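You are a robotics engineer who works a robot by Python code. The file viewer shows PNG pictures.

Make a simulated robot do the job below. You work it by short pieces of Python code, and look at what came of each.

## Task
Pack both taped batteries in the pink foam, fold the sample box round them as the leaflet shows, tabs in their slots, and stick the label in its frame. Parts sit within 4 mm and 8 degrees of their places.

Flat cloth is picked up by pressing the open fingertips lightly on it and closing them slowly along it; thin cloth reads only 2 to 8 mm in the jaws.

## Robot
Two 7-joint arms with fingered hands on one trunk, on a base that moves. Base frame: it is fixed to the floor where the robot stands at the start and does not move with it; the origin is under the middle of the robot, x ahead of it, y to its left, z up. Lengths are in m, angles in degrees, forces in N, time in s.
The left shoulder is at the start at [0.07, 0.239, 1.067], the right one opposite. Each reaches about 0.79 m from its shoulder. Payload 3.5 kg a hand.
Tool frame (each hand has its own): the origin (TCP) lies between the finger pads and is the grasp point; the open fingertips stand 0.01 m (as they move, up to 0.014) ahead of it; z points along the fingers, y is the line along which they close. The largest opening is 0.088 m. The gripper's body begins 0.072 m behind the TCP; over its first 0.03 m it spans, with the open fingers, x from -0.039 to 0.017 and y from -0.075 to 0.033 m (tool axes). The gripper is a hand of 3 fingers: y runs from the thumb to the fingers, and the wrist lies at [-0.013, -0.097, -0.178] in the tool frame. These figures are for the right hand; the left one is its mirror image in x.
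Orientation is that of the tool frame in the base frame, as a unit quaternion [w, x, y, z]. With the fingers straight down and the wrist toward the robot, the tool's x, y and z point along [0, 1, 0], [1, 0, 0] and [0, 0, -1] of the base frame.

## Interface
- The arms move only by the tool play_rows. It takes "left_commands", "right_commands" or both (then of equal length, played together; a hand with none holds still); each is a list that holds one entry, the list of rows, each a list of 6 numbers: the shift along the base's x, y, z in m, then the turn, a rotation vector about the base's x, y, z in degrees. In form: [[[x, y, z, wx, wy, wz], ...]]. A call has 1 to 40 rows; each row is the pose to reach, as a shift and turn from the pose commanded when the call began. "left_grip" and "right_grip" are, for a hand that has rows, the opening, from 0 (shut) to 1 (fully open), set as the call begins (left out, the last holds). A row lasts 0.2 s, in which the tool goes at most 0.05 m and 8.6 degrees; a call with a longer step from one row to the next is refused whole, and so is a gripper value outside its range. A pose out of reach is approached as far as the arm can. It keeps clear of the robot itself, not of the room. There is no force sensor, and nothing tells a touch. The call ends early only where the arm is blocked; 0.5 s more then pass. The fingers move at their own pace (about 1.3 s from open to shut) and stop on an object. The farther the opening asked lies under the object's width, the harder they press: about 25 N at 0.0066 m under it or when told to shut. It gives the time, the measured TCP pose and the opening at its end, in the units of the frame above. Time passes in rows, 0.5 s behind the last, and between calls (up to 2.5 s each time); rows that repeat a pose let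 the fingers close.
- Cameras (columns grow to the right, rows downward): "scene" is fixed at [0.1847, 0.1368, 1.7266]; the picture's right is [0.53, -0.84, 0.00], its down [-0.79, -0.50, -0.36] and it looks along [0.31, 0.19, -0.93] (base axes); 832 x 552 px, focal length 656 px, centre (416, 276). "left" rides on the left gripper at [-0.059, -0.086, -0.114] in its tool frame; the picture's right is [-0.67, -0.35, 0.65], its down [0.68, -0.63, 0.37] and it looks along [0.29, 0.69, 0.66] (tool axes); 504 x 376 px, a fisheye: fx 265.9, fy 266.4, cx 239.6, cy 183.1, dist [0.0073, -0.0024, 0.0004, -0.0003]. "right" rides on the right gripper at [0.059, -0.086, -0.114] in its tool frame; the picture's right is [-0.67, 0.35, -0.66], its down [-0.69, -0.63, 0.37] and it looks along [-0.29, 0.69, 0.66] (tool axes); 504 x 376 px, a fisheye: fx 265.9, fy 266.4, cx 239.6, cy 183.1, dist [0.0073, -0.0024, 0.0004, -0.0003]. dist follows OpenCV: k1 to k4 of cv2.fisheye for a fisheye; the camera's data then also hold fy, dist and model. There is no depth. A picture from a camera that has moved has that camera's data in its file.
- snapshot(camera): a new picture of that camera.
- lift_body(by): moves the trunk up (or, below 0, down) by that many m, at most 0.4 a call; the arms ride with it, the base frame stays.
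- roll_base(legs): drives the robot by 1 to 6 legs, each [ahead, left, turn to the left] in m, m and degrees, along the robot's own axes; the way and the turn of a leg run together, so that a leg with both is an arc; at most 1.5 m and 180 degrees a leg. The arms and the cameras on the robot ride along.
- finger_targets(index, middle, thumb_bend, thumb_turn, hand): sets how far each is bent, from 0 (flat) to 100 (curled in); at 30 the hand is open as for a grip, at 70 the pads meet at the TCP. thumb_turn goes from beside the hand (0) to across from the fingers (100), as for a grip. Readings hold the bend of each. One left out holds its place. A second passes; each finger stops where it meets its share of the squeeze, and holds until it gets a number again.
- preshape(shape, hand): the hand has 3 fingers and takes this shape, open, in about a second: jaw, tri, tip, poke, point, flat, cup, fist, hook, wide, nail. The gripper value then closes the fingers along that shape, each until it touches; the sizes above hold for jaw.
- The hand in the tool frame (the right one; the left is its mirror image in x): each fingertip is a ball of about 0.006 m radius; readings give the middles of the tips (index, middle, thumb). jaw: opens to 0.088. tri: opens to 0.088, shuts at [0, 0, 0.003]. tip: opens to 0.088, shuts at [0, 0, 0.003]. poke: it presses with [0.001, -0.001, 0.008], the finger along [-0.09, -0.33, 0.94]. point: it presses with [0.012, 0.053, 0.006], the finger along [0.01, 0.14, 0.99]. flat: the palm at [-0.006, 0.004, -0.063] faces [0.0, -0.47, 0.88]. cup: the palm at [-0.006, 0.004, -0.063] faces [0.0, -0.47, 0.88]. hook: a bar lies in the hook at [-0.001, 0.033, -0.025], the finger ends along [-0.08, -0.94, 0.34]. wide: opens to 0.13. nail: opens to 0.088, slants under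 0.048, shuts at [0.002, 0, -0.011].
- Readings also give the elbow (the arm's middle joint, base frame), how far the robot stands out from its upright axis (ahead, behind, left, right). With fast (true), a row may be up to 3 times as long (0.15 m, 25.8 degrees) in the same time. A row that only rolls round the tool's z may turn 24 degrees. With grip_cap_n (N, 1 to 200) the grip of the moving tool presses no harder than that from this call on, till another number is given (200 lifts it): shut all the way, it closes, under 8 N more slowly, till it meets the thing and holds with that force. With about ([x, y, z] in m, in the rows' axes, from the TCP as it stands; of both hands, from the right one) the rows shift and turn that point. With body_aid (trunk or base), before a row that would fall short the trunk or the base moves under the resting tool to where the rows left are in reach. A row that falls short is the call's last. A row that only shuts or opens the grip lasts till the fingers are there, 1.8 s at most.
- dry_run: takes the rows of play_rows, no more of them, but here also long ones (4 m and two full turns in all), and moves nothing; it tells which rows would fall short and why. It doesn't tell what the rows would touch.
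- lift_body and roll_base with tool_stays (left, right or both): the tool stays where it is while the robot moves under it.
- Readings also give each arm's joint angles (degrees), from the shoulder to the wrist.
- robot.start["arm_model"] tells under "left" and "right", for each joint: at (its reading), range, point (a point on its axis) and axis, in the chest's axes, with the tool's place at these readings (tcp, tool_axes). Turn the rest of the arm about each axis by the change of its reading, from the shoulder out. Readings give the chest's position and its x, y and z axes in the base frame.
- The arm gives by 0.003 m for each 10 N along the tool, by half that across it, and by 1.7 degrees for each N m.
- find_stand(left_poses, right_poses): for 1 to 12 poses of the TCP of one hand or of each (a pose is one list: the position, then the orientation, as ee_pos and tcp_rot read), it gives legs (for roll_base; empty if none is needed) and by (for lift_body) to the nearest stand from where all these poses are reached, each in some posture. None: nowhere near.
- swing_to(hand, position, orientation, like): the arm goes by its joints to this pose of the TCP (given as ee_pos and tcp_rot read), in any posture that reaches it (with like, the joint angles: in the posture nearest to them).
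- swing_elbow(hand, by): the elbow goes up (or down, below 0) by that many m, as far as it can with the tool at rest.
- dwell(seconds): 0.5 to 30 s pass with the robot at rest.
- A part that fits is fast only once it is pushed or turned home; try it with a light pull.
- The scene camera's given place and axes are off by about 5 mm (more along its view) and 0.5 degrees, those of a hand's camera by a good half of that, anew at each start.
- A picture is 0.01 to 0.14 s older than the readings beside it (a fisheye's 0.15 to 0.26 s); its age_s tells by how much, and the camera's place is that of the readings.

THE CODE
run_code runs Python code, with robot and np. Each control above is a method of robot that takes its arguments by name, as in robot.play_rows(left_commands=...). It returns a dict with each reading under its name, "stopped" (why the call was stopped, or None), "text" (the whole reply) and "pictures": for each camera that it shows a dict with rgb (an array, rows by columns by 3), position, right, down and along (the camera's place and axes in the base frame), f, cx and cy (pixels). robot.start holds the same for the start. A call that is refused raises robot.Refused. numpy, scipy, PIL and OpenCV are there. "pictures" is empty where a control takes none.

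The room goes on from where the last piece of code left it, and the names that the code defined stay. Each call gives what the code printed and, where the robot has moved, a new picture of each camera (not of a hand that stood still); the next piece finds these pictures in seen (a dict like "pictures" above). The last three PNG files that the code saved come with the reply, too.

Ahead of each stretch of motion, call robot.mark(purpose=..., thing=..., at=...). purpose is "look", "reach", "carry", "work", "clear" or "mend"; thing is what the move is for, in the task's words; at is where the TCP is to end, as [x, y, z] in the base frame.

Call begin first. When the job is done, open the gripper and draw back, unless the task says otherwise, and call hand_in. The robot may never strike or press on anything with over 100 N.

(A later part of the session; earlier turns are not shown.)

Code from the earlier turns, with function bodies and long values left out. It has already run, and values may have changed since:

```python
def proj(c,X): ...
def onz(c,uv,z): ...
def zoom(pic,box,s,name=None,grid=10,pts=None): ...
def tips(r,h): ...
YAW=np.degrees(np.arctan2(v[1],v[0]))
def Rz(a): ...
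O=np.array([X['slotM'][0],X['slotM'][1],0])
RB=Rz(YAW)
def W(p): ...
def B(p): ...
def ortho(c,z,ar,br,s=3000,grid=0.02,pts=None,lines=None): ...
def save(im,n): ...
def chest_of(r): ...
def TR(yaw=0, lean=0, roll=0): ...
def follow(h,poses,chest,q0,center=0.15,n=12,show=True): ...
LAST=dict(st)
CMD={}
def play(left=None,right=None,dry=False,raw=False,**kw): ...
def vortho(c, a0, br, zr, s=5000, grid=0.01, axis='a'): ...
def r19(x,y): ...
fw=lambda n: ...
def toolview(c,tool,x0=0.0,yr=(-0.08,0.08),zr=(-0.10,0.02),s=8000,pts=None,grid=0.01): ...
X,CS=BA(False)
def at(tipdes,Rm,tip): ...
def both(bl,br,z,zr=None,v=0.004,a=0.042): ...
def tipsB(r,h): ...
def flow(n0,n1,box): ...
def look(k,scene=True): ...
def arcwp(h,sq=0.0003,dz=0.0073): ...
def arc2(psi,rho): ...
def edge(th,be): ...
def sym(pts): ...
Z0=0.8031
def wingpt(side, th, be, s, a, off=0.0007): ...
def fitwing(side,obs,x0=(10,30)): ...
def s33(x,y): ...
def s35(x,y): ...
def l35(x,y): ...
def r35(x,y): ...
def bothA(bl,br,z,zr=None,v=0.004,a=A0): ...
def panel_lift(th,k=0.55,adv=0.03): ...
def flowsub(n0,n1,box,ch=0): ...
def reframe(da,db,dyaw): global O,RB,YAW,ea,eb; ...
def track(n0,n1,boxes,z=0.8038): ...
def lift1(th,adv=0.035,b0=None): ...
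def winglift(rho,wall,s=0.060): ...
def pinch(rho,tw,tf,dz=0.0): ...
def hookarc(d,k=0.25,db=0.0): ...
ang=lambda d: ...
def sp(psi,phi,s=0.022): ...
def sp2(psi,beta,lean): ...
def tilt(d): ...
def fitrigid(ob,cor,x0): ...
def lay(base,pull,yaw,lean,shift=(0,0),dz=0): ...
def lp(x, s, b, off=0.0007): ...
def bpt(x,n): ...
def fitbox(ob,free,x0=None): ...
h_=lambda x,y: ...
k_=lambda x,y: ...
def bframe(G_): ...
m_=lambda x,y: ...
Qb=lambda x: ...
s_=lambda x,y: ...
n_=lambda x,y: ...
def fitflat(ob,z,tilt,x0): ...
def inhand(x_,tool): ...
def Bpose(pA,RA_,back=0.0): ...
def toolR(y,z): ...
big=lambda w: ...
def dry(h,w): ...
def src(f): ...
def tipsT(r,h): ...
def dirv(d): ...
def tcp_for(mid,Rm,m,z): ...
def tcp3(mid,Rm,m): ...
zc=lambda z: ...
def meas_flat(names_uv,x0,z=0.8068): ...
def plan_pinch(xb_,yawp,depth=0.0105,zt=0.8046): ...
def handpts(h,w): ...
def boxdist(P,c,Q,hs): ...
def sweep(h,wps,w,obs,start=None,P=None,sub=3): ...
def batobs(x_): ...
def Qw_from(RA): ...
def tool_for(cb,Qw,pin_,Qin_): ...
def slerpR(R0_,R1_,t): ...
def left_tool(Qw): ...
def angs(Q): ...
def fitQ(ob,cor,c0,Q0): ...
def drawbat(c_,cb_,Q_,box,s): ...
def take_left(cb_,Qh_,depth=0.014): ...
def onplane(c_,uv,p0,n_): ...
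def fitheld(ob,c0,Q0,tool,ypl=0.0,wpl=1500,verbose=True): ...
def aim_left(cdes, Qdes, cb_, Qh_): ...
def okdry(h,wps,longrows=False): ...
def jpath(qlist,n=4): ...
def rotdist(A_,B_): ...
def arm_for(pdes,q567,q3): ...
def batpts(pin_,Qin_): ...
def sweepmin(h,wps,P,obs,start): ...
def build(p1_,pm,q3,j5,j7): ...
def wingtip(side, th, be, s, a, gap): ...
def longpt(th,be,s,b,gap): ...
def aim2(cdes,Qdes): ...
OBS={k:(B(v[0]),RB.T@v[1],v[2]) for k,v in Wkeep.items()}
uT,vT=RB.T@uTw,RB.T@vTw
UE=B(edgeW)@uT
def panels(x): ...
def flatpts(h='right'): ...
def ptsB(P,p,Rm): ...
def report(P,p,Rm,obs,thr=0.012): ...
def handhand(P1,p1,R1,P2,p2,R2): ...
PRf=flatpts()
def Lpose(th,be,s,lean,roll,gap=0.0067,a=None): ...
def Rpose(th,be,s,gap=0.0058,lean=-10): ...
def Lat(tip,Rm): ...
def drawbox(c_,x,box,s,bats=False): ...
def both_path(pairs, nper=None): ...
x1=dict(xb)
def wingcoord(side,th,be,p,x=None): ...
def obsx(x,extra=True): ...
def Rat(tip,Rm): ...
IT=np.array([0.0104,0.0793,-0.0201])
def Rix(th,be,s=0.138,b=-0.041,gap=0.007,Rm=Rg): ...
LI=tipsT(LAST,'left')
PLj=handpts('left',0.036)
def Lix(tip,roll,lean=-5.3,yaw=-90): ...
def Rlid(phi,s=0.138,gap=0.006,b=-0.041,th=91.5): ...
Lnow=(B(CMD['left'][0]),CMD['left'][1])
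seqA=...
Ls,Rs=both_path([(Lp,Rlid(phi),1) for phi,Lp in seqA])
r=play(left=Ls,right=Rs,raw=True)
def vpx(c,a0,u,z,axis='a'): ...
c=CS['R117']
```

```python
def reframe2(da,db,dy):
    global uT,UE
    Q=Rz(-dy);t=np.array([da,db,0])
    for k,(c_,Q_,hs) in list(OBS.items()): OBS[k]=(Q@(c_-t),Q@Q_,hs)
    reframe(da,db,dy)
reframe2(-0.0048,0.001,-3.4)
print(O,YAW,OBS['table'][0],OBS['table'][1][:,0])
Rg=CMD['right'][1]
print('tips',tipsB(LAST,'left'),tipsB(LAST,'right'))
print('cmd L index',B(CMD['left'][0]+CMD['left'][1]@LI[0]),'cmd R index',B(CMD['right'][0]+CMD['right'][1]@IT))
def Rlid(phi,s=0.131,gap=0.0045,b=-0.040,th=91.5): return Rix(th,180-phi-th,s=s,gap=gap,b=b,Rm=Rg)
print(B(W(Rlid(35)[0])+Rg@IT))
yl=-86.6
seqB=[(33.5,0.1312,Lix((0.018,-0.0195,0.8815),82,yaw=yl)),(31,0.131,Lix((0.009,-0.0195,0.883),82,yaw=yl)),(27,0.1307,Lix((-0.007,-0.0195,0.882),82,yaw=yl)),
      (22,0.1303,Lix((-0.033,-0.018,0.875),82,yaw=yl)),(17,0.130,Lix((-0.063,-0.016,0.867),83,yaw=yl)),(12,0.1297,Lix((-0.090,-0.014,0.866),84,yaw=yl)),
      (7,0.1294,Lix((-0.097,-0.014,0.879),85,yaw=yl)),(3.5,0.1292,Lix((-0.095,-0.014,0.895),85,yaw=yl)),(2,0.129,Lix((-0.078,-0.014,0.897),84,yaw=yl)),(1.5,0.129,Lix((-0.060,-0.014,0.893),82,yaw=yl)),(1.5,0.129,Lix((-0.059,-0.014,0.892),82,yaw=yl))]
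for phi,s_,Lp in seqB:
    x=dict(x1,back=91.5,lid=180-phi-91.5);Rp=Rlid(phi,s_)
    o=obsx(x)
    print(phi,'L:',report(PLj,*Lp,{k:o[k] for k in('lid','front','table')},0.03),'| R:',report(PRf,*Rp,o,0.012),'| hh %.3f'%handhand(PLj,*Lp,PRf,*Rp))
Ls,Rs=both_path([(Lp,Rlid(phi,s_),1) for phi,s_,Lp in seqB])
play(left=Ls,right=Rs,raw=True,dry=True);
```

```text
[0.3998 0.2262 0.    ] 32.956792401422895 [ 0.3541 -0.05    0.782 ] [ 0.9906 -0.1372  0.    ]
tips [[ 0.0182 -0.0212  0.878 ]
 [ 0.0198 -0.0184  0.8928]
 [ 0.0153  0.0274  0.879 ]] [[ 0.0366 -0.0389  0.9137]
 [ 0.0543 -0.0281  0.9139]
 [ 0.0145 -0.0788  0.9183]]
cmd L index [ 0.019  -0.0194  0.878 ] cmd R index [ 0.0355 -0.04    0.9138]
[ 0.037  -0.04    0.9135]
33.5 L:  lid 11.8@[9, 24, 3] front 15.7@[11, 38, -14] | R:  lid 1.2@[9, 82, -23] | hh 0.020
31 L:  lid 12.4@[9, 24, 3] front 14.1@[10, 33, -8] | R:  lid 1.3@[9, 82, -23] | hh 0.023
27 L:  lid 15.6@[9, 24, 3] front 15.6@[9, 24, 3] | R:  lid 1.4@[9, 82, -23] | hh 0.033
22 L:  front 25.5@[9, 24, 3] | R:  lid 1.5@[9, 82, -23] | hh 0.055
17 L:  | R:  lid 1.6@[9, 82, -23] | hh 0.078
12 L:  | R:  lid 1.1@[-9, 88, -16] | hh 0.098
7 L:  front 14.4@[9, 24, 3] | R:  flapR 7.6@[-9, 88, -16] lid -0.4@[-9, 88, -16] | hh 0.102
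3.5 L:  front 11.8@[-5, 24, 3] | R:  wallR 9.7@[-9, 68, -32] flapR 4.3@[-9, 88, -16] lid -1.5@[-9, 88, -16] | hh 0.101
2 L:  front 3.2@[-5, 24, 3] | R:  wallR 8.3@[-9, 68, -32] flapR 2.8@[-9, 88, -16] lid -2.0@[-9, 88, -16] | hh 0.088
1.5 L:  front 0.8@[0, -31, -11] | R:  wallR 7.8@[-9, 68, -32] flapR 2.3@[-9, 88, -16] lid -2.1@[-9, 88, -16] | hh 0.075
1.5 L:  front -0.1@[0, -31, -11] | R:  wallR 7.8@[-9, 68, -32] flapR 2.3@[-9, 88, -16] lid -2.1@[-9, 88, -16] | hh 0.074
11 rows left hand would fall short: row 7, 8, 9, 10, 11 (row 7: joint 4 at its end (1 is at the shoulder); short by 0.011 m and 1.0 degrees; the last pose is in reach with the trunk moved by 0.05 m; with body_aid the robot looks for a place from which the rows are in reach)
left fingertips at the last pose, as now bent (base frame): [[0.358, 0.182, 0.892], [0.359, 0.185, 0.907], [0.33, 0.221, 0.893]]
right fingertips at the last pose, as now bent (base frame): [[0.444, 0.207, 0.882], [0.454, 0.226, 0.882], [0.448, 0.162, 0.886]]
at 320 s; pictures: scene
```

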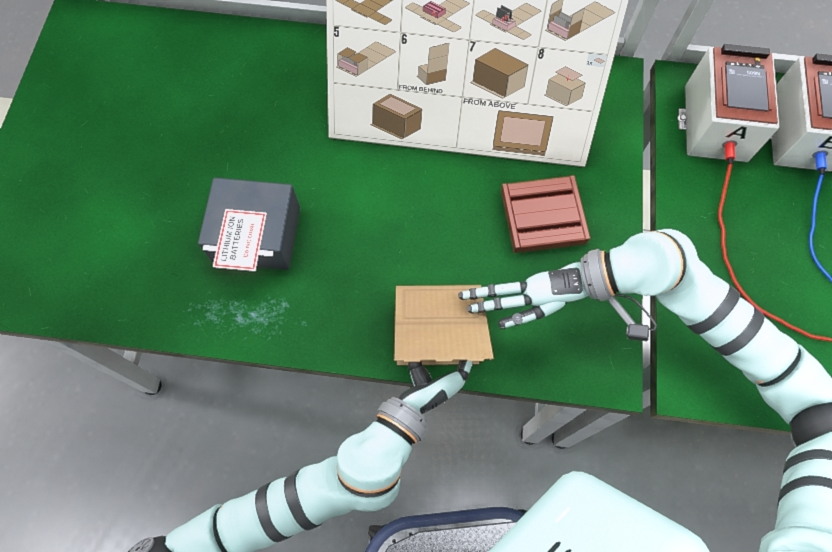

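```python
seqB=[(33.5,0.1312,Lix((0.018,-0.0195,0.8815),82,yaw=yl)),(31,0.131,Lix((0.009,-0.0195,0.883),82,yaw=yl)),(27,0.1307,Lix((-0.007,-0.021,0.882),83,yaw=-85)),
      (22,0.1303,Lix((-0.033,-0.024,0.876),85,yaw=-83)),(17,0.130,Lix((-0.063,-0.027,0.869),87,yaw=-81)),(12,0.1297,Lix((-0.088,-0.030,0.868),89,yaw=-79)),
      (8,0.1294,Lix((-0.093,-0.030,0.881),90,yaw=-78)),(5,0.1292,Lix((-0.091,-0.030,0.897),88,yaw=-78)),(3.5,0.129,Lix((-0.076,-0.028,0.900),85,yaw=-79)),(3,0.129,Lix((-0.059,-0.026,0.896),81,yaw=-80)),(3,0.129,Lix((-0.058,-0.026,0.895),81,yaw=-80))]
for phi,s_,Lp in seqB:
    x=dict(x1,back=91.5,lid=180-phi-91.5);Rp=Rlid(phi,s_)
    o=obsx(x)
    print(phi,'L:',report(PLj,*Lp,{k:o[k] for k in('lid','front','table')},0.03),'| hh %.3f'%handhand(PLj,*Lp,PRf,*Rp))
Ls,Rs=both_path([(Lp,Rlid(phi,s_),1) for phi,s_,Lp in seqB])
play(left=Ls,right=Rs,raw=True,dry=True);
ch=chest_of(LAST)
follow('left',Ls,ch,[26.5, 38.8, -52.8, 133.6, -16.6, -46.2, -8.7],n=3);
```

```text
33.5 L:  lid 11.8@[9, 24, 3] front 15.7@[11, 38, -14] | hh 0.020
31 L:  lid 12.4@[9, 24, 3] front 14.1@[10, 33, -8] | hh 0.023
27 L:  lid 15.7@[9, 24, 3] front 15.7@[9, 24, 3] | hh 0.033
22 L:  front 24.8@[9, 24, 3] | hh 0.050
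17 L:  | hh 0.071
12 L:  front 28.0@[9, 24, 3] | hh 0.088
8 L:  front 12.5@[9, 24, 3] | hh 0.091
5 L:  front 7.8@[-5, 24, 3] | hh 0.089
3.5 L:  front 2.1@[-5, 24, 3] | hh 0.078
3 L:  front 0.2@[0, -27, -4] | hh 0.066
3 L:  front -0.7@[0, -27, -4] | hh 0.065
11 rows left hand would fall short: row 9 (row 9: the arm would meet the robot's body; short by 0.004 m and 1.0 degrees; another posture of the arm reaches the last pose; with body_aid the robot looks for a place from which the rows are in reach)
left fingertips at the last pose, as now bent (base frame): [[0.366, 0.172, 0.895], [0.366, 0.176, 0.91], [0.333, 0.208, 0.896]]
right fingertips at the last pose, as now bent (base frame): [[0.445, 0.207, 0.884], [0.454, 0.226, 0.884], [0.448, 0.162, 0.888]]
left [0.0146 0.0038 0.8846] [ 27.  39. -52. 134. -16. -46.  -9.] err 0.0000 worst 0.0000 elbow [-0.28  0.35  0.86] w [-0.23  0.27  0.86]
left [0.0056 0.0038 0.8861] [ 25.  39. -52. 135. -16. -46. -10.] err 0.0000 worst 0.0000 elbow [-0.29  0.35  0.86] w [-0.24  0.27  0.86]
left [-0.0111  0.0022  0.885 ] [ 21.  37. -53. 137. -21. -48. -11.] err 0.0002 worst 0.0002 elbow [-0.31  0.34  0.84] w [-0.26  0.26  0.85]
left [-0.0381 -0.001   0.879 ] [ 15.  34. -56. 138. -31. -47. -12.] err 0.0000 worst 0.0000 elbow [-0.35  0.33  0.83] w [-0.3   0.24  0.83]
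left [-0.0691 -0.0042  0.8719] [  7.  32. -59. 138. -44. -46. -11.] err 0.0000 worst 0.0000 elbow [-0.39  0.31  0.82] w [-0.34  0.23  0.82]
left [-0.095  -0.0075  0.8708] [  2.  30. -62. 138. -55. -45.  -8.] err 0.0000 worst 0.0000 elbow [-0.42  0.3   0.82] w [-0.37  0.22  0.82]
left [-0.1005 -0.0076  0.8837] [  1.  29. -63. 140. -55. -47. -10.] err 0.0001 worst 0.0001 elbow [-0.42  0.3   0.82] w [-0.38  0.21  0.82]
left [-0.0984 -0.0076  0.8998] [-14.  16. -52. 143. -37. -30. -45.] err 0.0002 worst 0.0002 elbow [-0.5   0.23  0.82] w [-0.43  0.17  0.83]
left [-0.0827 -0.0054  0.903 ] [ -37.  -13.  -40.  143.   42.  -37. -134.] err 0.0002 worst 0.0002 elbow [-0.56  0.06  0.88] w [-0.46  0.05  0.87]
left [-0.0649 -0.0032  0.8991] [ -32.  -16.  -36.  143.   38.  -46. -122.] err 0.0002 worst 0.0002 elbow [-0.53  0.06  0.86] w [-0.44  0.05  0.87]
left [-0.0639 -0.0032  0.8981] [ -27.  -11.  -37.  143.   30.  -42. -112.] err 0.0002 worst 0.0002 elbow [-0.53  0.09  0.84] w [-0.43  0.07  0.86]
at 320 s; pictures: scene
```

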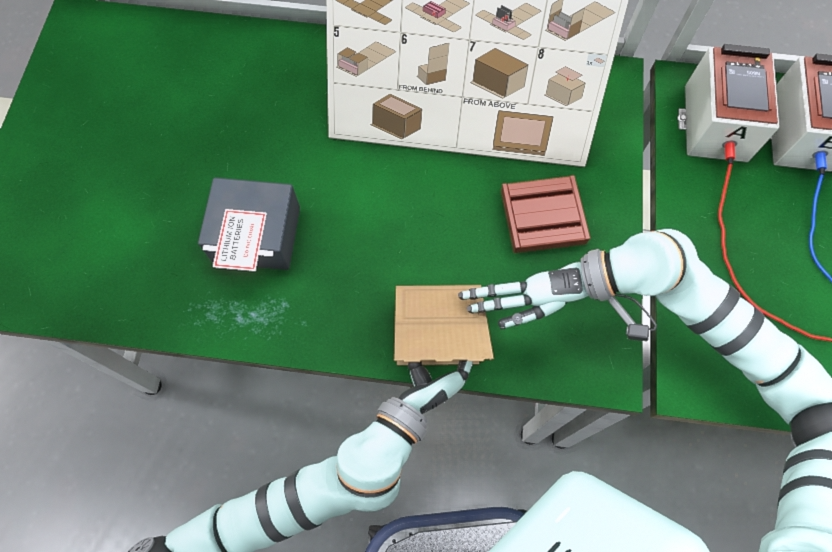

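```python
def Lc(p,roll,lean,yaw): return (np.array(p,float),TR(yaw,lean,roll))
seqB=[(33.5,0.1312,Lix((0.018,-0.0195,0.8815),82,yaw=yl)),(31,0.131,Lix((0.009,-0.0195,0.883),82,yaw=yl)),(27,0.1307,Lix((-0.007,-0.021,0.882),83,yaw=-85)),
      (22,0.1303,Lc((-0.038,-0.002,0.879),87,-7,-83)),(17,0.130,Lc((-0.068,-0.008,0.873),92,-9,-81)),(12,0.1297,Lc((-0.093,-0.014,0.872),97,-11,-79)),
      (8,0.1294,Lc((-0.098,-0.016,0.885),100,-13,-78)),(5,0.1292,Lc((-0.096,-0.016,0.901),101,-13,-78)),(3.5,0.129,Lc((-0.080,-0.014,0.904),96,-12,-79)),(3,0.129,Lc((-0.064,-0.012,0.901),90,-10,-80)),(3,0.129,Lc((-0.063,-0.012,0.900),89.5,-10,-80))]
for phi,s_,Lp in seqB:
    x=dict(x1,back=91.5,lid=180-phi-91.5);Rp=Rlid(phi,s_)
    o=obsx(x)
    print(phi,'L:',report(PLj,*Lp,{k:o[k] for k in('lid','front','table')},0.03),'| hh %.3f'%handhand(PLj,*Lp,PRf,*Rp))
Ls,Rs=both_path([(Lp,Rlid(phi,s_),1) for phi,s_,Lp in seqB])
play(left=Ls,right=Rs,raw=True,dry=True);
follow('left',Ls,ch,[26.5, 38.8, -52.8, 133.6, -16.6, -46.2, -8.7],n=3);
print(OBS['table'])
```

```text
33.5 L:  lid 11.8@[9, 24, 3] front 15.7@[11, 38, -14] | hh 0.020
31 L:  lid 12.4@[9, 24, 3] front 14.1@[10, 33, -8] | hh 0.023
27 L:  lid 15.7@[9, 24, 3] front 15.7@[9, 24, 3] | hh 0.033
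22 L:  front 24.1@[9, 24, 3] | hh 0.050
17 L:  front 29.4@[9, 24, 3] | hh 0.069
12 L:  front 24.4@[9, 24, 3] | hh 0.084
8 L:  front 10.6@[9, 24, 3] | hh 0.084
5 L:  front 6.2@[-5, 24, 3] | hh 0.083
3.5 L:  front 2.8@[0, -24, 3] | hh 0.071
3 L:  front -1.7@[0, -31, -11] | hh 0.060
3 L:  front -2.9@[0, -31, -11] | hh 0.059
11 rows every row is in reach
left fingertips at the last pose, as now bent (base frame): [[0.372, 0.166, 0.899], [0.37, 0.169, 0.914], [0.339, 0.201, 0.896]]
right fingertips at the last pose, as now bent (base frame): [[0.445, 0.207, 0.884], [0.454, 0.226, 0.884], [0.448, 0.162, 0.888]]
left [0.0146 0.0038 0.8846] [ 27.  39. -52. 134. -16. -46.  -9.] err 0.0000 worst 0.0000 elbow [-0.28  0.35  0.86] w [-0.23  0.27  0.86]
left [0.0056 0.0038 0.8861] [ 25.  39. -52. 135. -16. -46. -10.] err 0.0000 worst 0.0000 elbow [-0.29  0.35  0.86] w [-0.24  0.27  0.86]
left [-0.0111  0.0022  0.885 ] [ 21.  37. -53. 137. -21. -48. -11.] err 0.0002 worst 0.0002 elbow [-0.31  0.34  0.84] w [-0.26  0.26  0.85]
left [-0.038 -0.002  0.879] [ 13.  33. -55. 136. -37. -43.  -9.] err 0.0000 worst 0.0000 elbow [-0.36  0.32  0.83] w [-0.31  0.24  0.83]
left [-0.068 -0.008  0.873] [  3.  29. -57. 134. -61. -37.  -2.] err 0.0000 worst 0.0000 elbow [-0.41  0.3   0.82] w [-0.36  0.22  0.81]
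left [-0.093 -0.014  0.872] [ -1.  27. -61. 131. -83. -39.  12.] err 0.0000 worst 0.0000 elbow [-0.43  0.29  0.82] w [-0.38  0.21  0.81]
left [-0.098 -0.016  0.885] [  0.  26. -63. 130. -88. -43.  17.] err 0.0002 worst 0.0002 elbow [-0.43  0.29  0.81] w [-0.38  0.2   0.8 ]
left [-0.096 -0.016  0.901] [  1.  26. -63. 133. -84. -44.  12.] err 0.0001 worst 0.0001 elbow [-0.42  0.29  0.81] w [-0.38  0.2   0.81]
left [-0.08  -0.014  0.904] [  3.  26. -60. 136. -68. -41.   1.] err 0.0000 worst 0.0000 elbow [-0.41  0.29  0.81] w [-0.36  0.2   0.81]
left [-0.064 -0.012  0.901] [  7.  27. -58. 139. -48. -45. -10.] err 0.0000 worst 0.0000 elbow [-0.39  0.29  0.81] w [-0.34  0.21  0.82]
left [-0.063 -0.012  0.9  ] [  7.  27. -58. 139. -47. -45. -10.] err 0.0001 worst 0.0001 elbow [-0.39  0.29  0.81] w [-0.34  0.21  0.82]
(array([ 0.3541, -0.05  ,  0.782 ]), array([[ 0.9906,  0.1372,  0.    ],
       [-0.1372,  0.9906,  0.    ],
       [ 0.    ,  0.    ,  1.    ]]), array([0.4 , 1.5 , 0.02]))
at 320 s; pictures: scene
```

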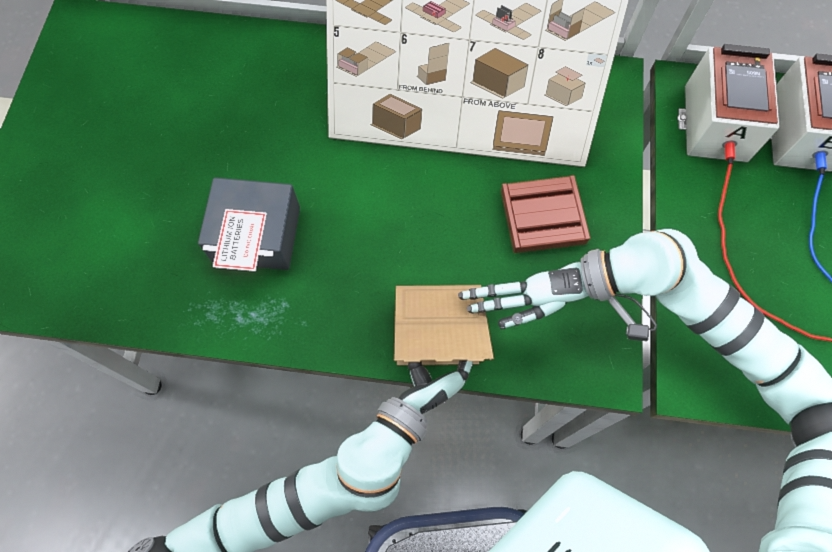

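```python
seqB=seqB[:7]+[(5,0.1292,Lc((-0.097,-0.016,0.899),101,-13,-78)),(3,0.129,Lc((-0.096,-0.016,0.902),101,-13,-78)),(2.7,0.129,Lc((-0.095,-0.016,0.902),101,-13,-78))]
Ls,Rs=both_path([(Lp,Rlid(phi,s_),1) for phi,s_,Lp in seqB])
robot.mark(purpose='work',thing='fold the lid flat and draw the left fingers out from under it',at=W(Rlid(2.7,0.129)[0]).tolist())
r=play(left=Ls,right=Rs,raw=True)
print(tipsB(r,'right'),tipsB(r,'left'))
look(118)
save(vortho(CS['L118'],0.002,(-0.08,0.08),(0.795,0.93),s=6000),'b.png')
save(vortho(CS['R118'],-0.0593,(-0.11,0.12),(0.79,0.94),s=5000,axis='b'),'c.png')
```

```text
t 322.9 stopped None
left [-0.096  -0.0169  0.902 ] y [ 0.203 -0.953  0.225] z [0.952 0.246 0.182] w 0.0357 q [0.9, 25.5, -63.3, 132.9, -84.3, -43.0, 11.2]
right [ 0.0403 -0.104   0.8317] y [-0.052  0.903  0.427] z [-0.031  0.426 -0.904] w 0.0001 q [41.0, 47.4, -32.6, 103.5, -94.8, 66.4, 106.7]
   left meas-cmd mm [-1.  -0.9  0. ] deg [-0.06  0.21 -0.04]
   right meas-cmd mm [-0.1 -1.3 -0.7] deg [0.26 0.35 0.03]
[[ 0.0267 -0.041   0.8813]
 [ 0.0448 -0.0298  0.884 ]
 [ 0.0051 -0.0806  0.8885]] [[-0.087  -0.0403  0.9027]
 [-0.0911 -0.0365  0.9167]
 [-0.0991  0.0069  0.8973]]
L118 tool [-0.0952 -0.0167  0.903 ] dev mm [[0.5, -0.4, 2.1], [-0.8, -0.2, -1.0], [0.2, 0.7, -1.0]] [[0.07, -0.13, -0.04], [-0.06, 0.17, 0.0], [-0.0, -0.04, 0.04]]
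R118 tool [ 0.04   -0.1036  0.8322] dev mm [[-0.8, -0.6, 0.2], [0.3, -0.4, -0.5], [0.5, 1.0, 0.3]] [[0.17, 0.01, -0.03], [0.05, 0.17, 0.03], [-0.22, -0.18, 0.0]]
at 323 s; pictures: scene, right, left, b.png, c.png
```

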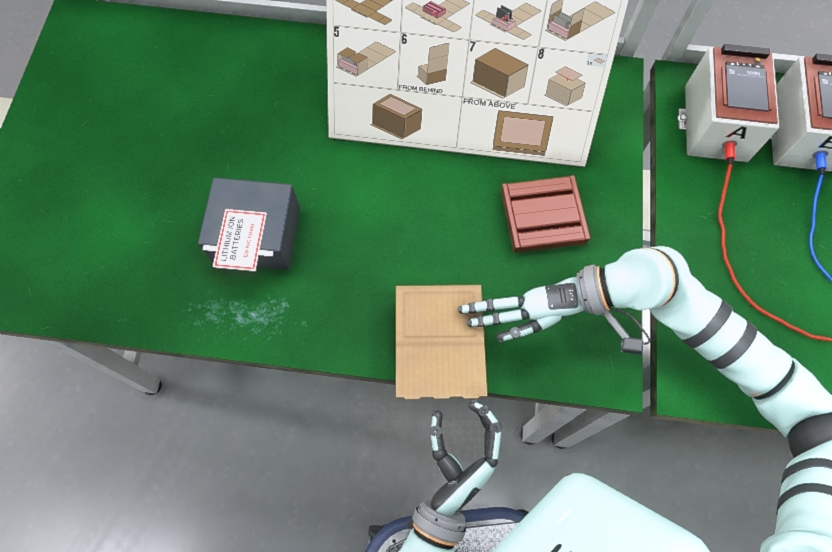

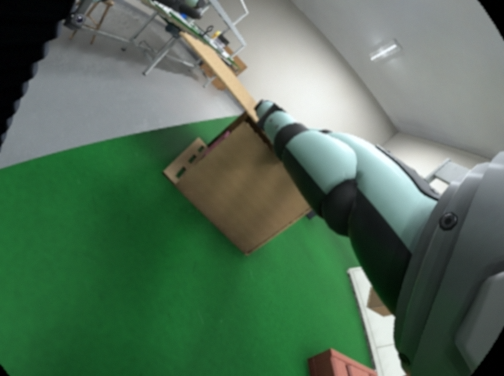

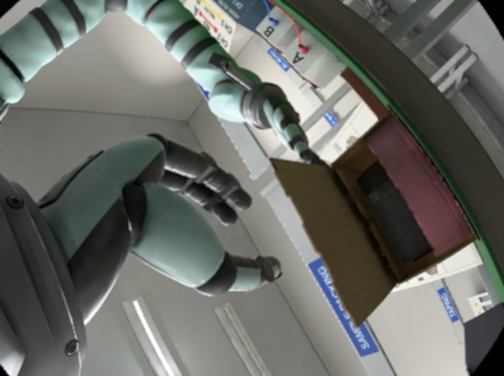

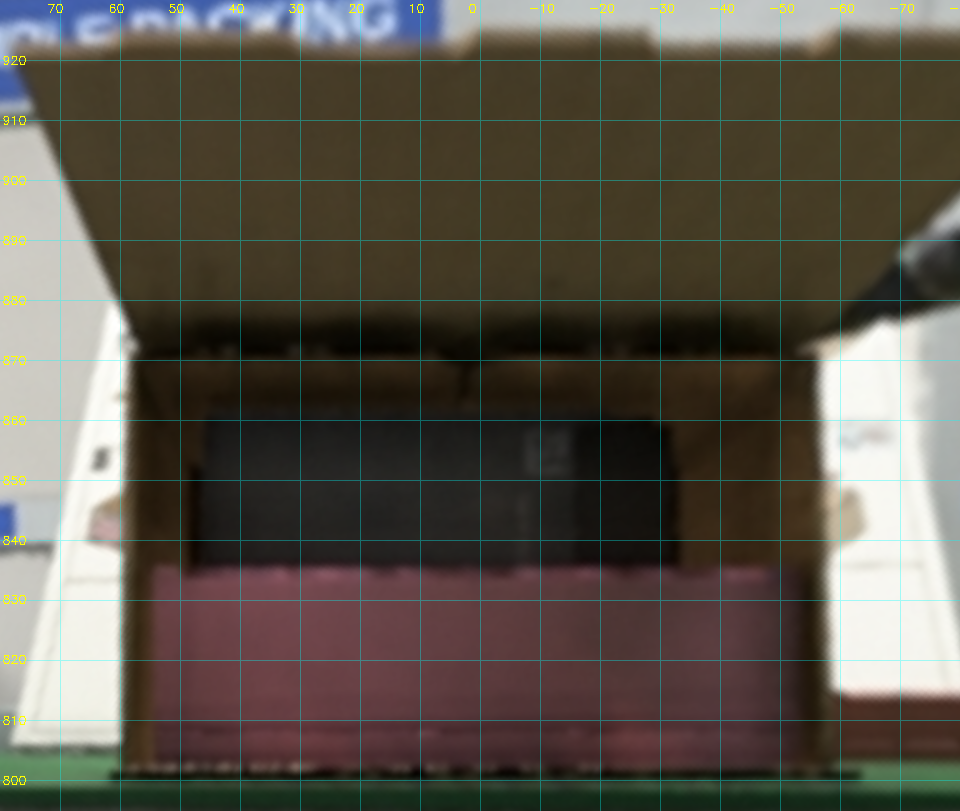

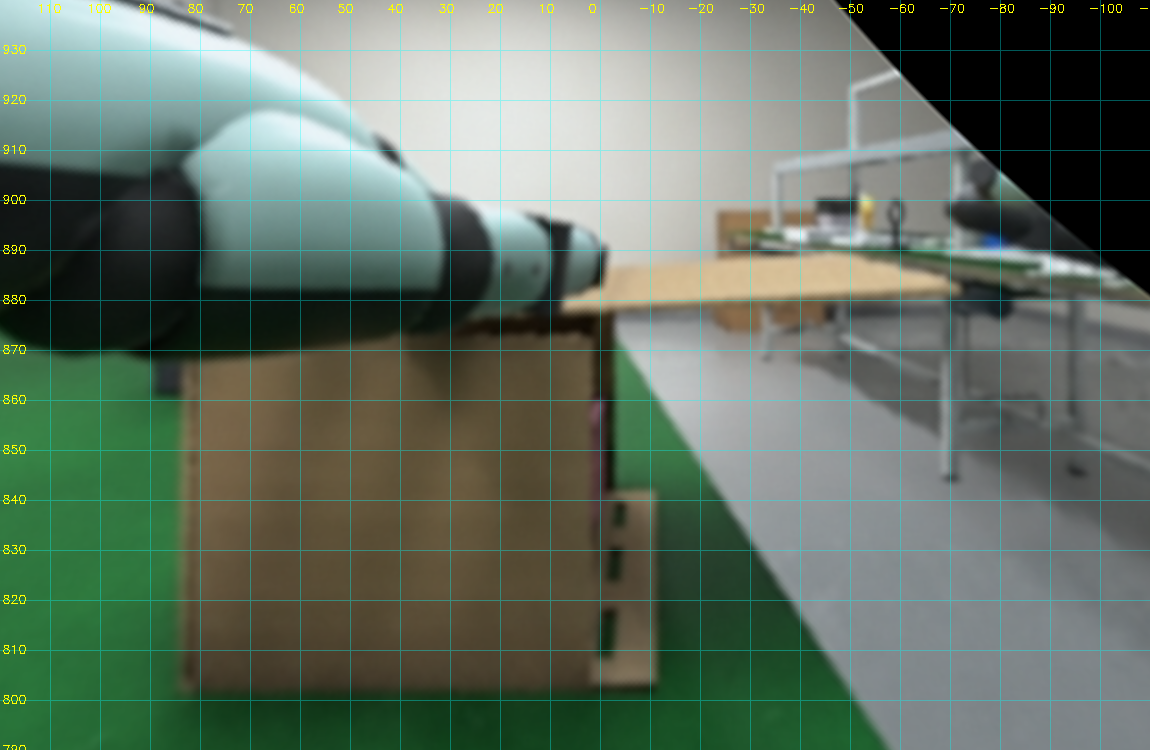

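```python
HF=np.array([0.0,0.8785])
def Lfront(psi,rho,roll,lean,yaw,bi=-0.032,gap=0.0045,H=None):
    H=HF if H is None else H
    t=np.radians(psi);d=np.array([-np.cos(t),0,-np.sin(t)]);n=np.array([-np.sin(t),0,np.cos(t)])
    Rm=TR(yaw,lean,roll);T=(RB.T@Rm@LI.T).T
    h=np.array([H[0],0,H[1]]);p=h+d*rho-T[0];p[1]=bi-T[0][1]
    g=(p+T-h)@n;p=p+n*(gap-g.min())
    return p,Rm
def fstate(psi,lid=1.): return dict(x1,back=90.7,lid=180-lid-90.7,front=psi+lid)
seqC=[(-8,0.076,98,-11,-79),(-4,0.062,92,-9,-81),(4,0.060,88,-7,-83),(13,0.060,84,-6,-85),(22,0.0595,80,-5.3,-87),(31,0.059,76,-5.3,-88),(40,0.059,72,-5.3,-89),(49,0.059,68,-5.3,-90),(57,0.059,65,-5.3,-90),(64,0.0585,62,-5.3,-90),(70,0.058,60,-5.3,-90),(71,0.058,60,-5.3,-90)]
wC=[]
for psi,rho,ro,le,ya in seqC:
    Lp=Lfront(psi,rho,ro,le,ya);wC.append(Lp);o=obsx(fstate(psi))
    T=Lp[0]+(RB.T@Lp[1]@LI.T).T;t=np.radians(psi);d=np.array([-np.cos(t),0,-np.sin(t)]);n=np.array([-np.sin(t),0,np.cos(t)]);h=np.array([HF[0],0,HF[1]])
    print(psi,np.round(Lp[0],4),'rho',np.round((T-h)@d*1000,1),'gap',np.round((T-h)@n*1000,1),report(PLj,*Lp,{k:o[k] for k in('front','table')},0.02))
print(okdry('left',wC)[1])
follow('left',[(W(p),Rm) for p,Rm in wC],chest_of(LAST),[0.9, 25.5, -63.3, 132.9, -84.3, -43.0, 11.2],n=3);
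```

```text
-8 [-0.0817 -0.0095  0.899 ] rho [76.  80.5 85.3] gap [10.  23.5  4.5]  front 2.6@[-5, 29, -3]
-4 [-0.0678 -0.0092  0.8914] rho [62.  64.  69.7] gap [ 7.5 21.6  4.5]  front -4.8@[0, -27, -4]
4 [-0.0656 -0.0089  0.8813] rho [60.  58.8 65.9] gap [ 4.9 19.1  4.5]  front -3.5@[0, -27, -4]
13 [-0.0637 -0.0088  0.8721] rho [60.  55.6 63.8] gap [ 4.5 18.1  5.4]  front -3.3@[-5, 24, 3]
22 [-0.0599 -0.0086  0.8635] rho [59.5 52.1 61. ] gap [ 4.5 16.7  5.8]  front -3.7@[-5, 24, 3]
31 [-0.0551 -0.0086  0.8552] rho [59.  49.  59.3] gap [ 4.5 14.7  5.4]  front -4.0@[-5, 24, 3]
40 [-0.0496 -0.0085  0.8474] rho [59.  46.9 58.4] gap [ 4.5 12.2  4.6]  front -4.4@[0, -24, 3]
49 [-0.0435 -0.0085  0.8409] rho [59.  45.5 57.7] gap [ 5.5 10.2  4.5]  front -4.8@[0, -24, 3]
57 [-0.0374 -0.0085  0.8356] rho [59.  44.8 57.8] gap [5.9 8.  4.5]  front -4.9@[0, -24, 3]
64 [-0.0314 -0.0085  0.8321] rho [58.5 44.2 57.4] gap [6.3 5.9 4.5]  front -5.0@[0, -24, 3] table 20.0@[0, -24, 3]
70 [-0.0262 -0.0085  0.8298] rho [58.  43.9 57.1] gap [6.9 4.5 4.9]  front -4.8@[9, 24, 3] table 17.6@[0, -24, 3]
71 [-0.0256 -0.0085  0.8294] rho [58.  43.9 57.2] gap [7.2 4.5 5.1]  front -4.8@[9, 24, 3] table 17.2@[0, -24, 3]
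every row is in reach
left fingertips at the last pose, as now bent (base frame): [[0.396, 0.185, 0.826], [0.401, 0.191, 0.839], [0.371, 0.226, 0.826]]
left [-0.0817 -0.0095  0.899 ] [  3.  27. -60. 134. -73. -41.   5.] err 0.0000 worst 0.0000 elbow [-0.41  0.29  0.82] w [-0.36  0.21  0.81]
left [-0.0678 -0.0092  0.8914] [  6.  29. -58. 137. -54. -42.  -6.] err 0.0000 worst 0.0000 elbow [-0.39  0.3   0.82] w [-0.34  0.22  0.82]
left [-0.0656 -0.0089  0.8813] [  8.  32. -58. 138. -44. -43. -10.] err 0.0000 worst 0.0000 elbow [-0.38  0.32  0.82] w [-0.33  0.23  0.83]
left [-0.0637 -0.0088  0.8721] [ 11.  34. -58. 139. -34. -45. -12.] err 0.0001 worst 0.0001 elbow [-0.37  0.33  0.83] w [-0.32  0.24  0.83]
left [-0.0599 -0.0086  0.8635] [ 14.  36. -57. 140. -25. -46. -13.] err 0.0001 worst 0.0001 elbow [-0.35  0.34  0.84] w [-0.31  0.25  0.84]
left [-0.0551 -0.0086  0.8552] [ 16.  38. -57. 140. -18. -47. -13.] err 0.0001 worst 0.0001 elbow [-0.34  0.34  0.84] w [-0.29  0.26  0.84]
left [-0.0496 -0.0085  0.8474] [ 19.  39. -56. 139. -10. -48. -13.] err 0.0001 worst 0.0001 elbow [-0.33  0.35  0.85] w [-0.28  0.27  0.85]
left [-0.0435 -0.0085  0.8409] [ 22.  41. -55. 139.  -3. -50. -13.] err 0.0001 worst 0.0001 elbow [-0.31  0.36  0.86] w [-0.26  0.27  0.86]
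left [-0.0374 -0.0085  0.8356] [ 24.  41. -55. 138.   3. -51. -12.] err 0.0000 worst 0.0000 elbow [-0.3   0.36  0.86] w [-0.25  0.27  0.86]
left [-0.0314 -0.0085  0.8321] [ 26.  41. -54. 137.   8. -52. -12.] err 0.0000 worst 0.0000 elbow [-0.29  0.36  0.86] w [-0.24  0.27  0.87]
left [-0.0262 -0.0085  0.8298] [ 28.  41. -54. 136.  12. -53. -12.] err 0.0000 worst 0.0000 elbow [-0.28  0.36  0.87] w [-0.23  0.28  0.87]
left [-0.0256 -0.0085  0.8294] [ 27.  41. -53. 136.  12. -53. -12.] err 0.0000 worst 0.0000 elbow [-0.28  0.36  0.87] w [-0.23  0.27  0.87]
at 323 s; pictures: scene
```

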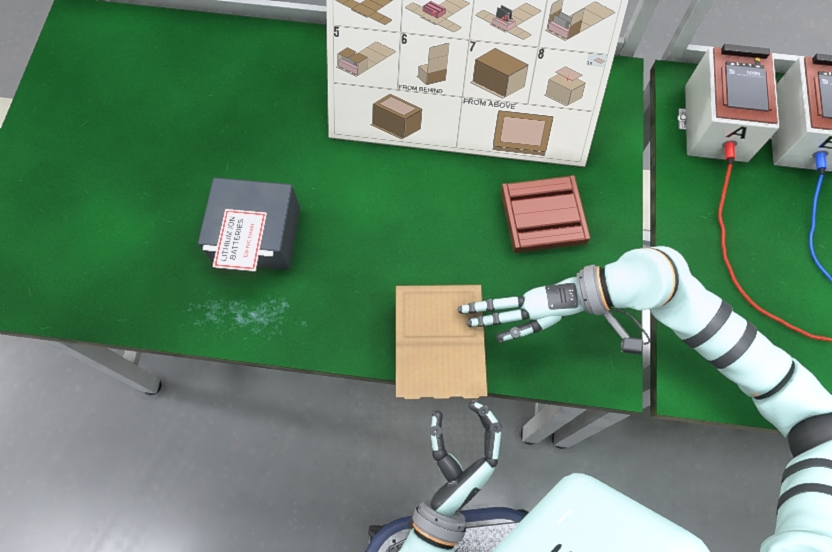

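```python
seqC=[(-9,0.076,98,-11,-79),(-7,0.060,92,-9,-81),(3,0.059,88,-7,-83),(13,0.0595,84,-6,-85),(22,0.0595,80,-5.3,-87),(31,0.059,76,-5.3,-88),(40,0.0585,72,-5.3,-89),(49,0.058,68,-5.3,-90),(57,0.0575,65,-5.3,-90),(64,0.057,62,-5.3,-90),(69,0.0565,60,-5.3,-90),(70,0.0563,60,-5.3,-90)]
wC=[Lfront(*s) for s in seqC]
ok,t=okdry('left',wC);print(t)
if ok:
    robot.mark(purpose='work',thing='fold the front wall down toward the tab slots',at=W(wC[-1][0]).tolist())
    r=play(left=wC)
    print(tipsB(r,'right'),tipsB(r,'left'))
    look(119)
    save(vortho(CS['L119'],-0.01,(-0.08,0.08),(0.79,0.90),s=7000),'b.png')
    save(vortho(CS['R119'],-0.0593,(-0.06,0.10),(0.79,0.90),s=7500,axis='b'),'c.png')
```

```text
every row is in reach
left fingertips at the last pose, as now bent (base frame): [[0.396, 0.185, 0.828], [0.401, 0.191, 0.841], [0.371, 0.226, 0.828]]
t 325.8 stopped None
left [-0.0266 -0.0083  0.8325] y [-0.    -0.996  0.09 ] z [ 0.865 -0.045 -0.5  ] w 0.0347 q [27.9, 41.4, -54.1, 137.1, 12.0, -54.6, -10.9]
right [ 0.0403 -0.1041  0.832 ] y [-0.052  0.903  0.427] z [-0.029  0.426 -0.904] w 0.0001 q [40.4, 46.6, -31.6, 103.4, -95.9, 67.5, 106.5]
   left meas-cmd mm [-0.9  0.2  1.1] deg [ 0.15  0.15 -0.03]
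[[ 0.0266 -0.0403  0.8855]
 [ 0.0447 -0.0298  0.8843]
 [ 0.0049 -0.0806  0.8887]] [[-0.0257 -0.0327  0.8287]
 [-0.0196 -0.0306  0.8414]
 [-0.0252  0.0161  0.8287]]
L119 tool [-0.0265 -0.0084  0.833 ] dev mm [[-0.8, -0.1, 2.0], [-0.1, 0.2, -0.5], [0.8, -0.1, -1.6]] [[-0.0, -0.12, -0.02], [0.08, 0.14, -0.0], [-0.07, -0.01, 0.03]]
R119 tool [ 0.04   -0.1037  0.8324] dev mm [[-0.8, -0.6, 0.3], [0.3, -0.4, -0.4], [0.5, 1.0, 0.1]] [[0.21, 0.03, -0.03], [0.02, 0.1, 0.02], [-0.22, -0.13, 0.01]]
at 326 s; pictures: scene, left, b.png, c.png
```

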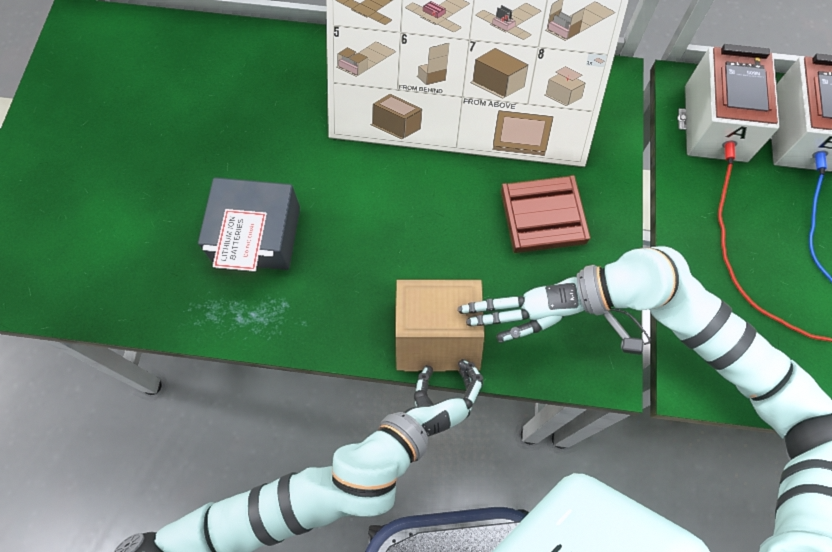

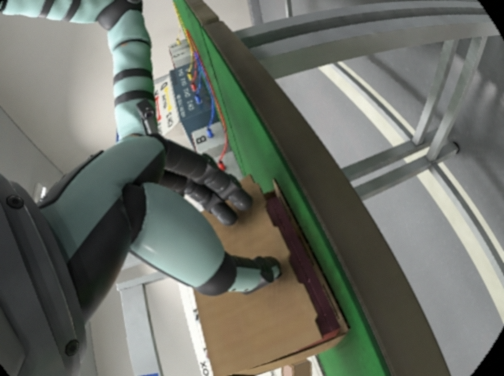

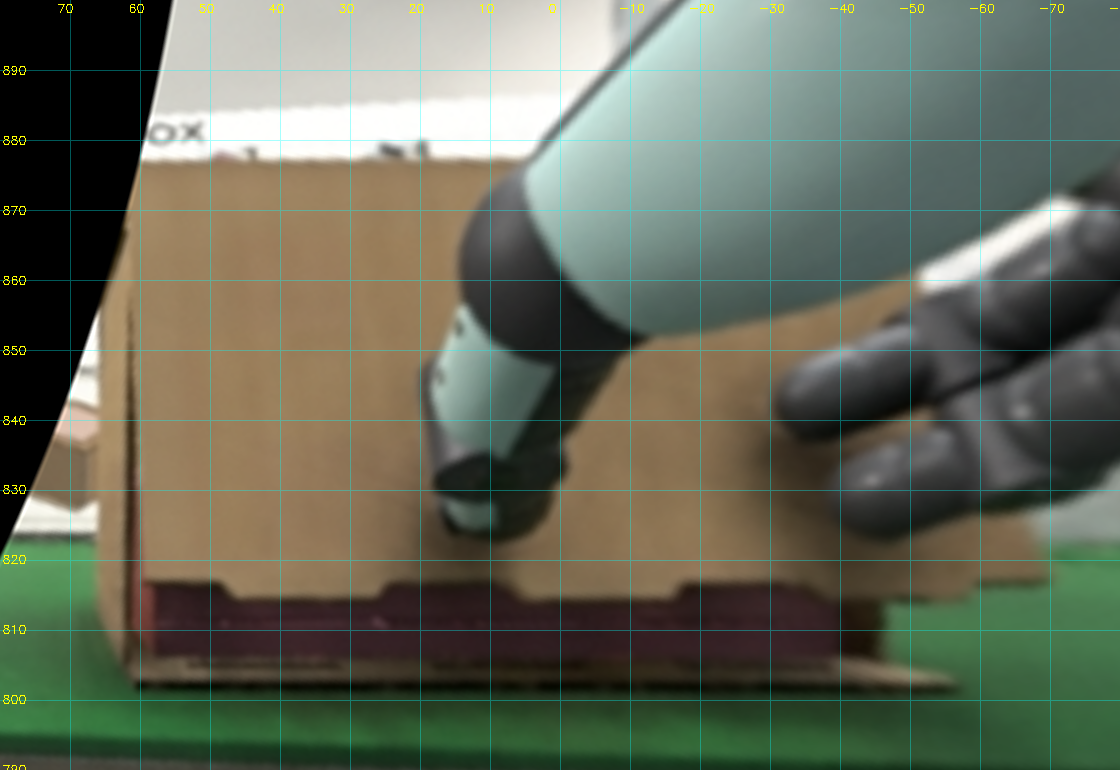

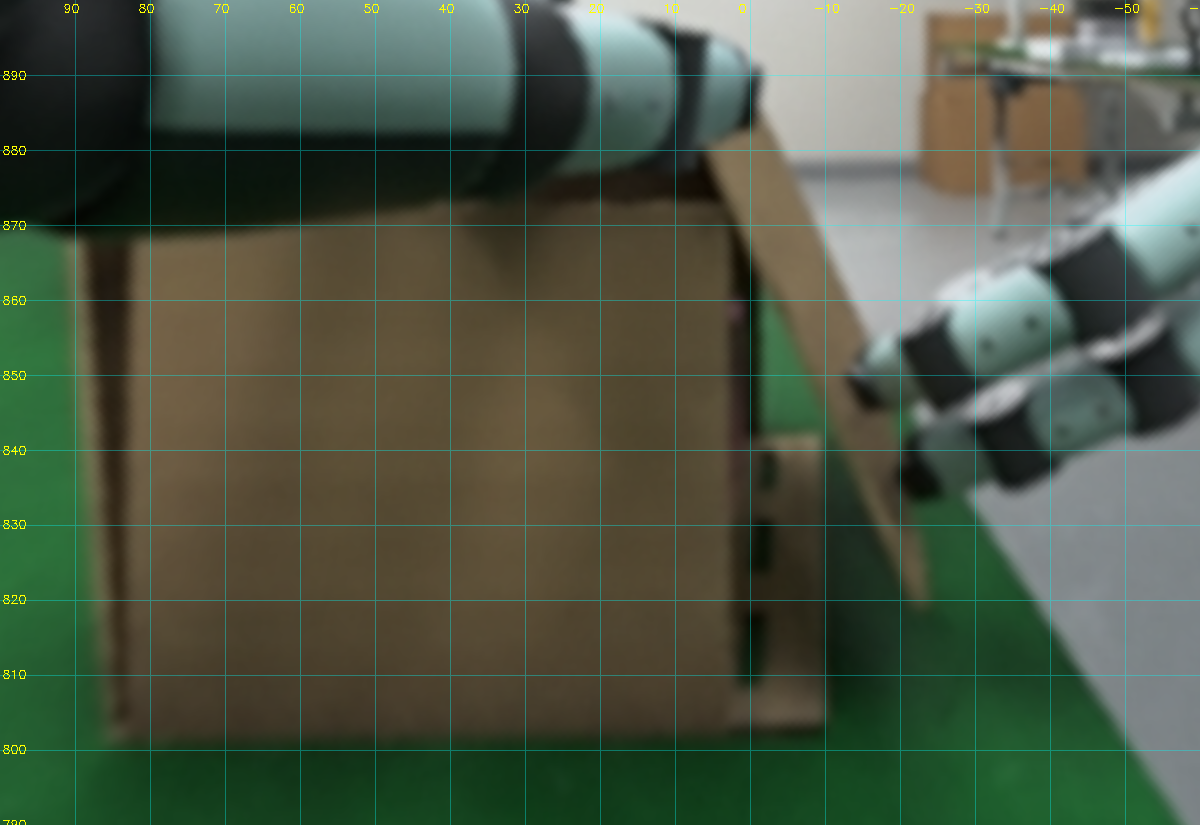

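```python
c=CS['R119'];print(B(c['position']),B(CS['L119']['position']))
x1.update(back=84.5,lid=90.7,front=69)
T=tips(LAST,'left')
im=zoom(c,(130,60,290,270),5,pts=proj(c,T));save(im,'a.png')
save(drawbox(c,x1,(130,60,330,270),5),'b.png')
save(ortho(CS['R119'],0.8035,(-0.03,0.10),(-0.09,0.08),s=6000,grid=0.01),'c.png')
print(lp(x1,0.074,0,0)+zc(Z0),lp(x1,0.159,0,0)+zc(Z0),lp(x1,0.231,0,0)+zc(Z0))
print({k:LAST[k] for k in LAST if 'bend' in k or 'finger' in k})
```

```text
[-0.011  -0.2344  0.8988] [-0.155   0.0762  0.8315]
[0.0911 0.     0.8768] [0.0064 0.     0.8839] [-0.0249  0.      0.819 ]
{'left_bend': [53.0, 55.0, 53.0, 100.0], 'left_fingertips': [[-0.0047, 0.024, 0.0038], [0.0095, 0.023, 0.0026], [-0.0007, -0.0246, 0.002]], 'right_bend': [0.0, 0.0, 71.0, 0.0], 'right_fingertips': [[0.0101, 0.0811, -0.0209], [-0.0086, 0.0891, -0.0158], [0.0341, 0.0472, -0.0403]]}
at 326 s; pictures: a.png, b.png, c.png
```

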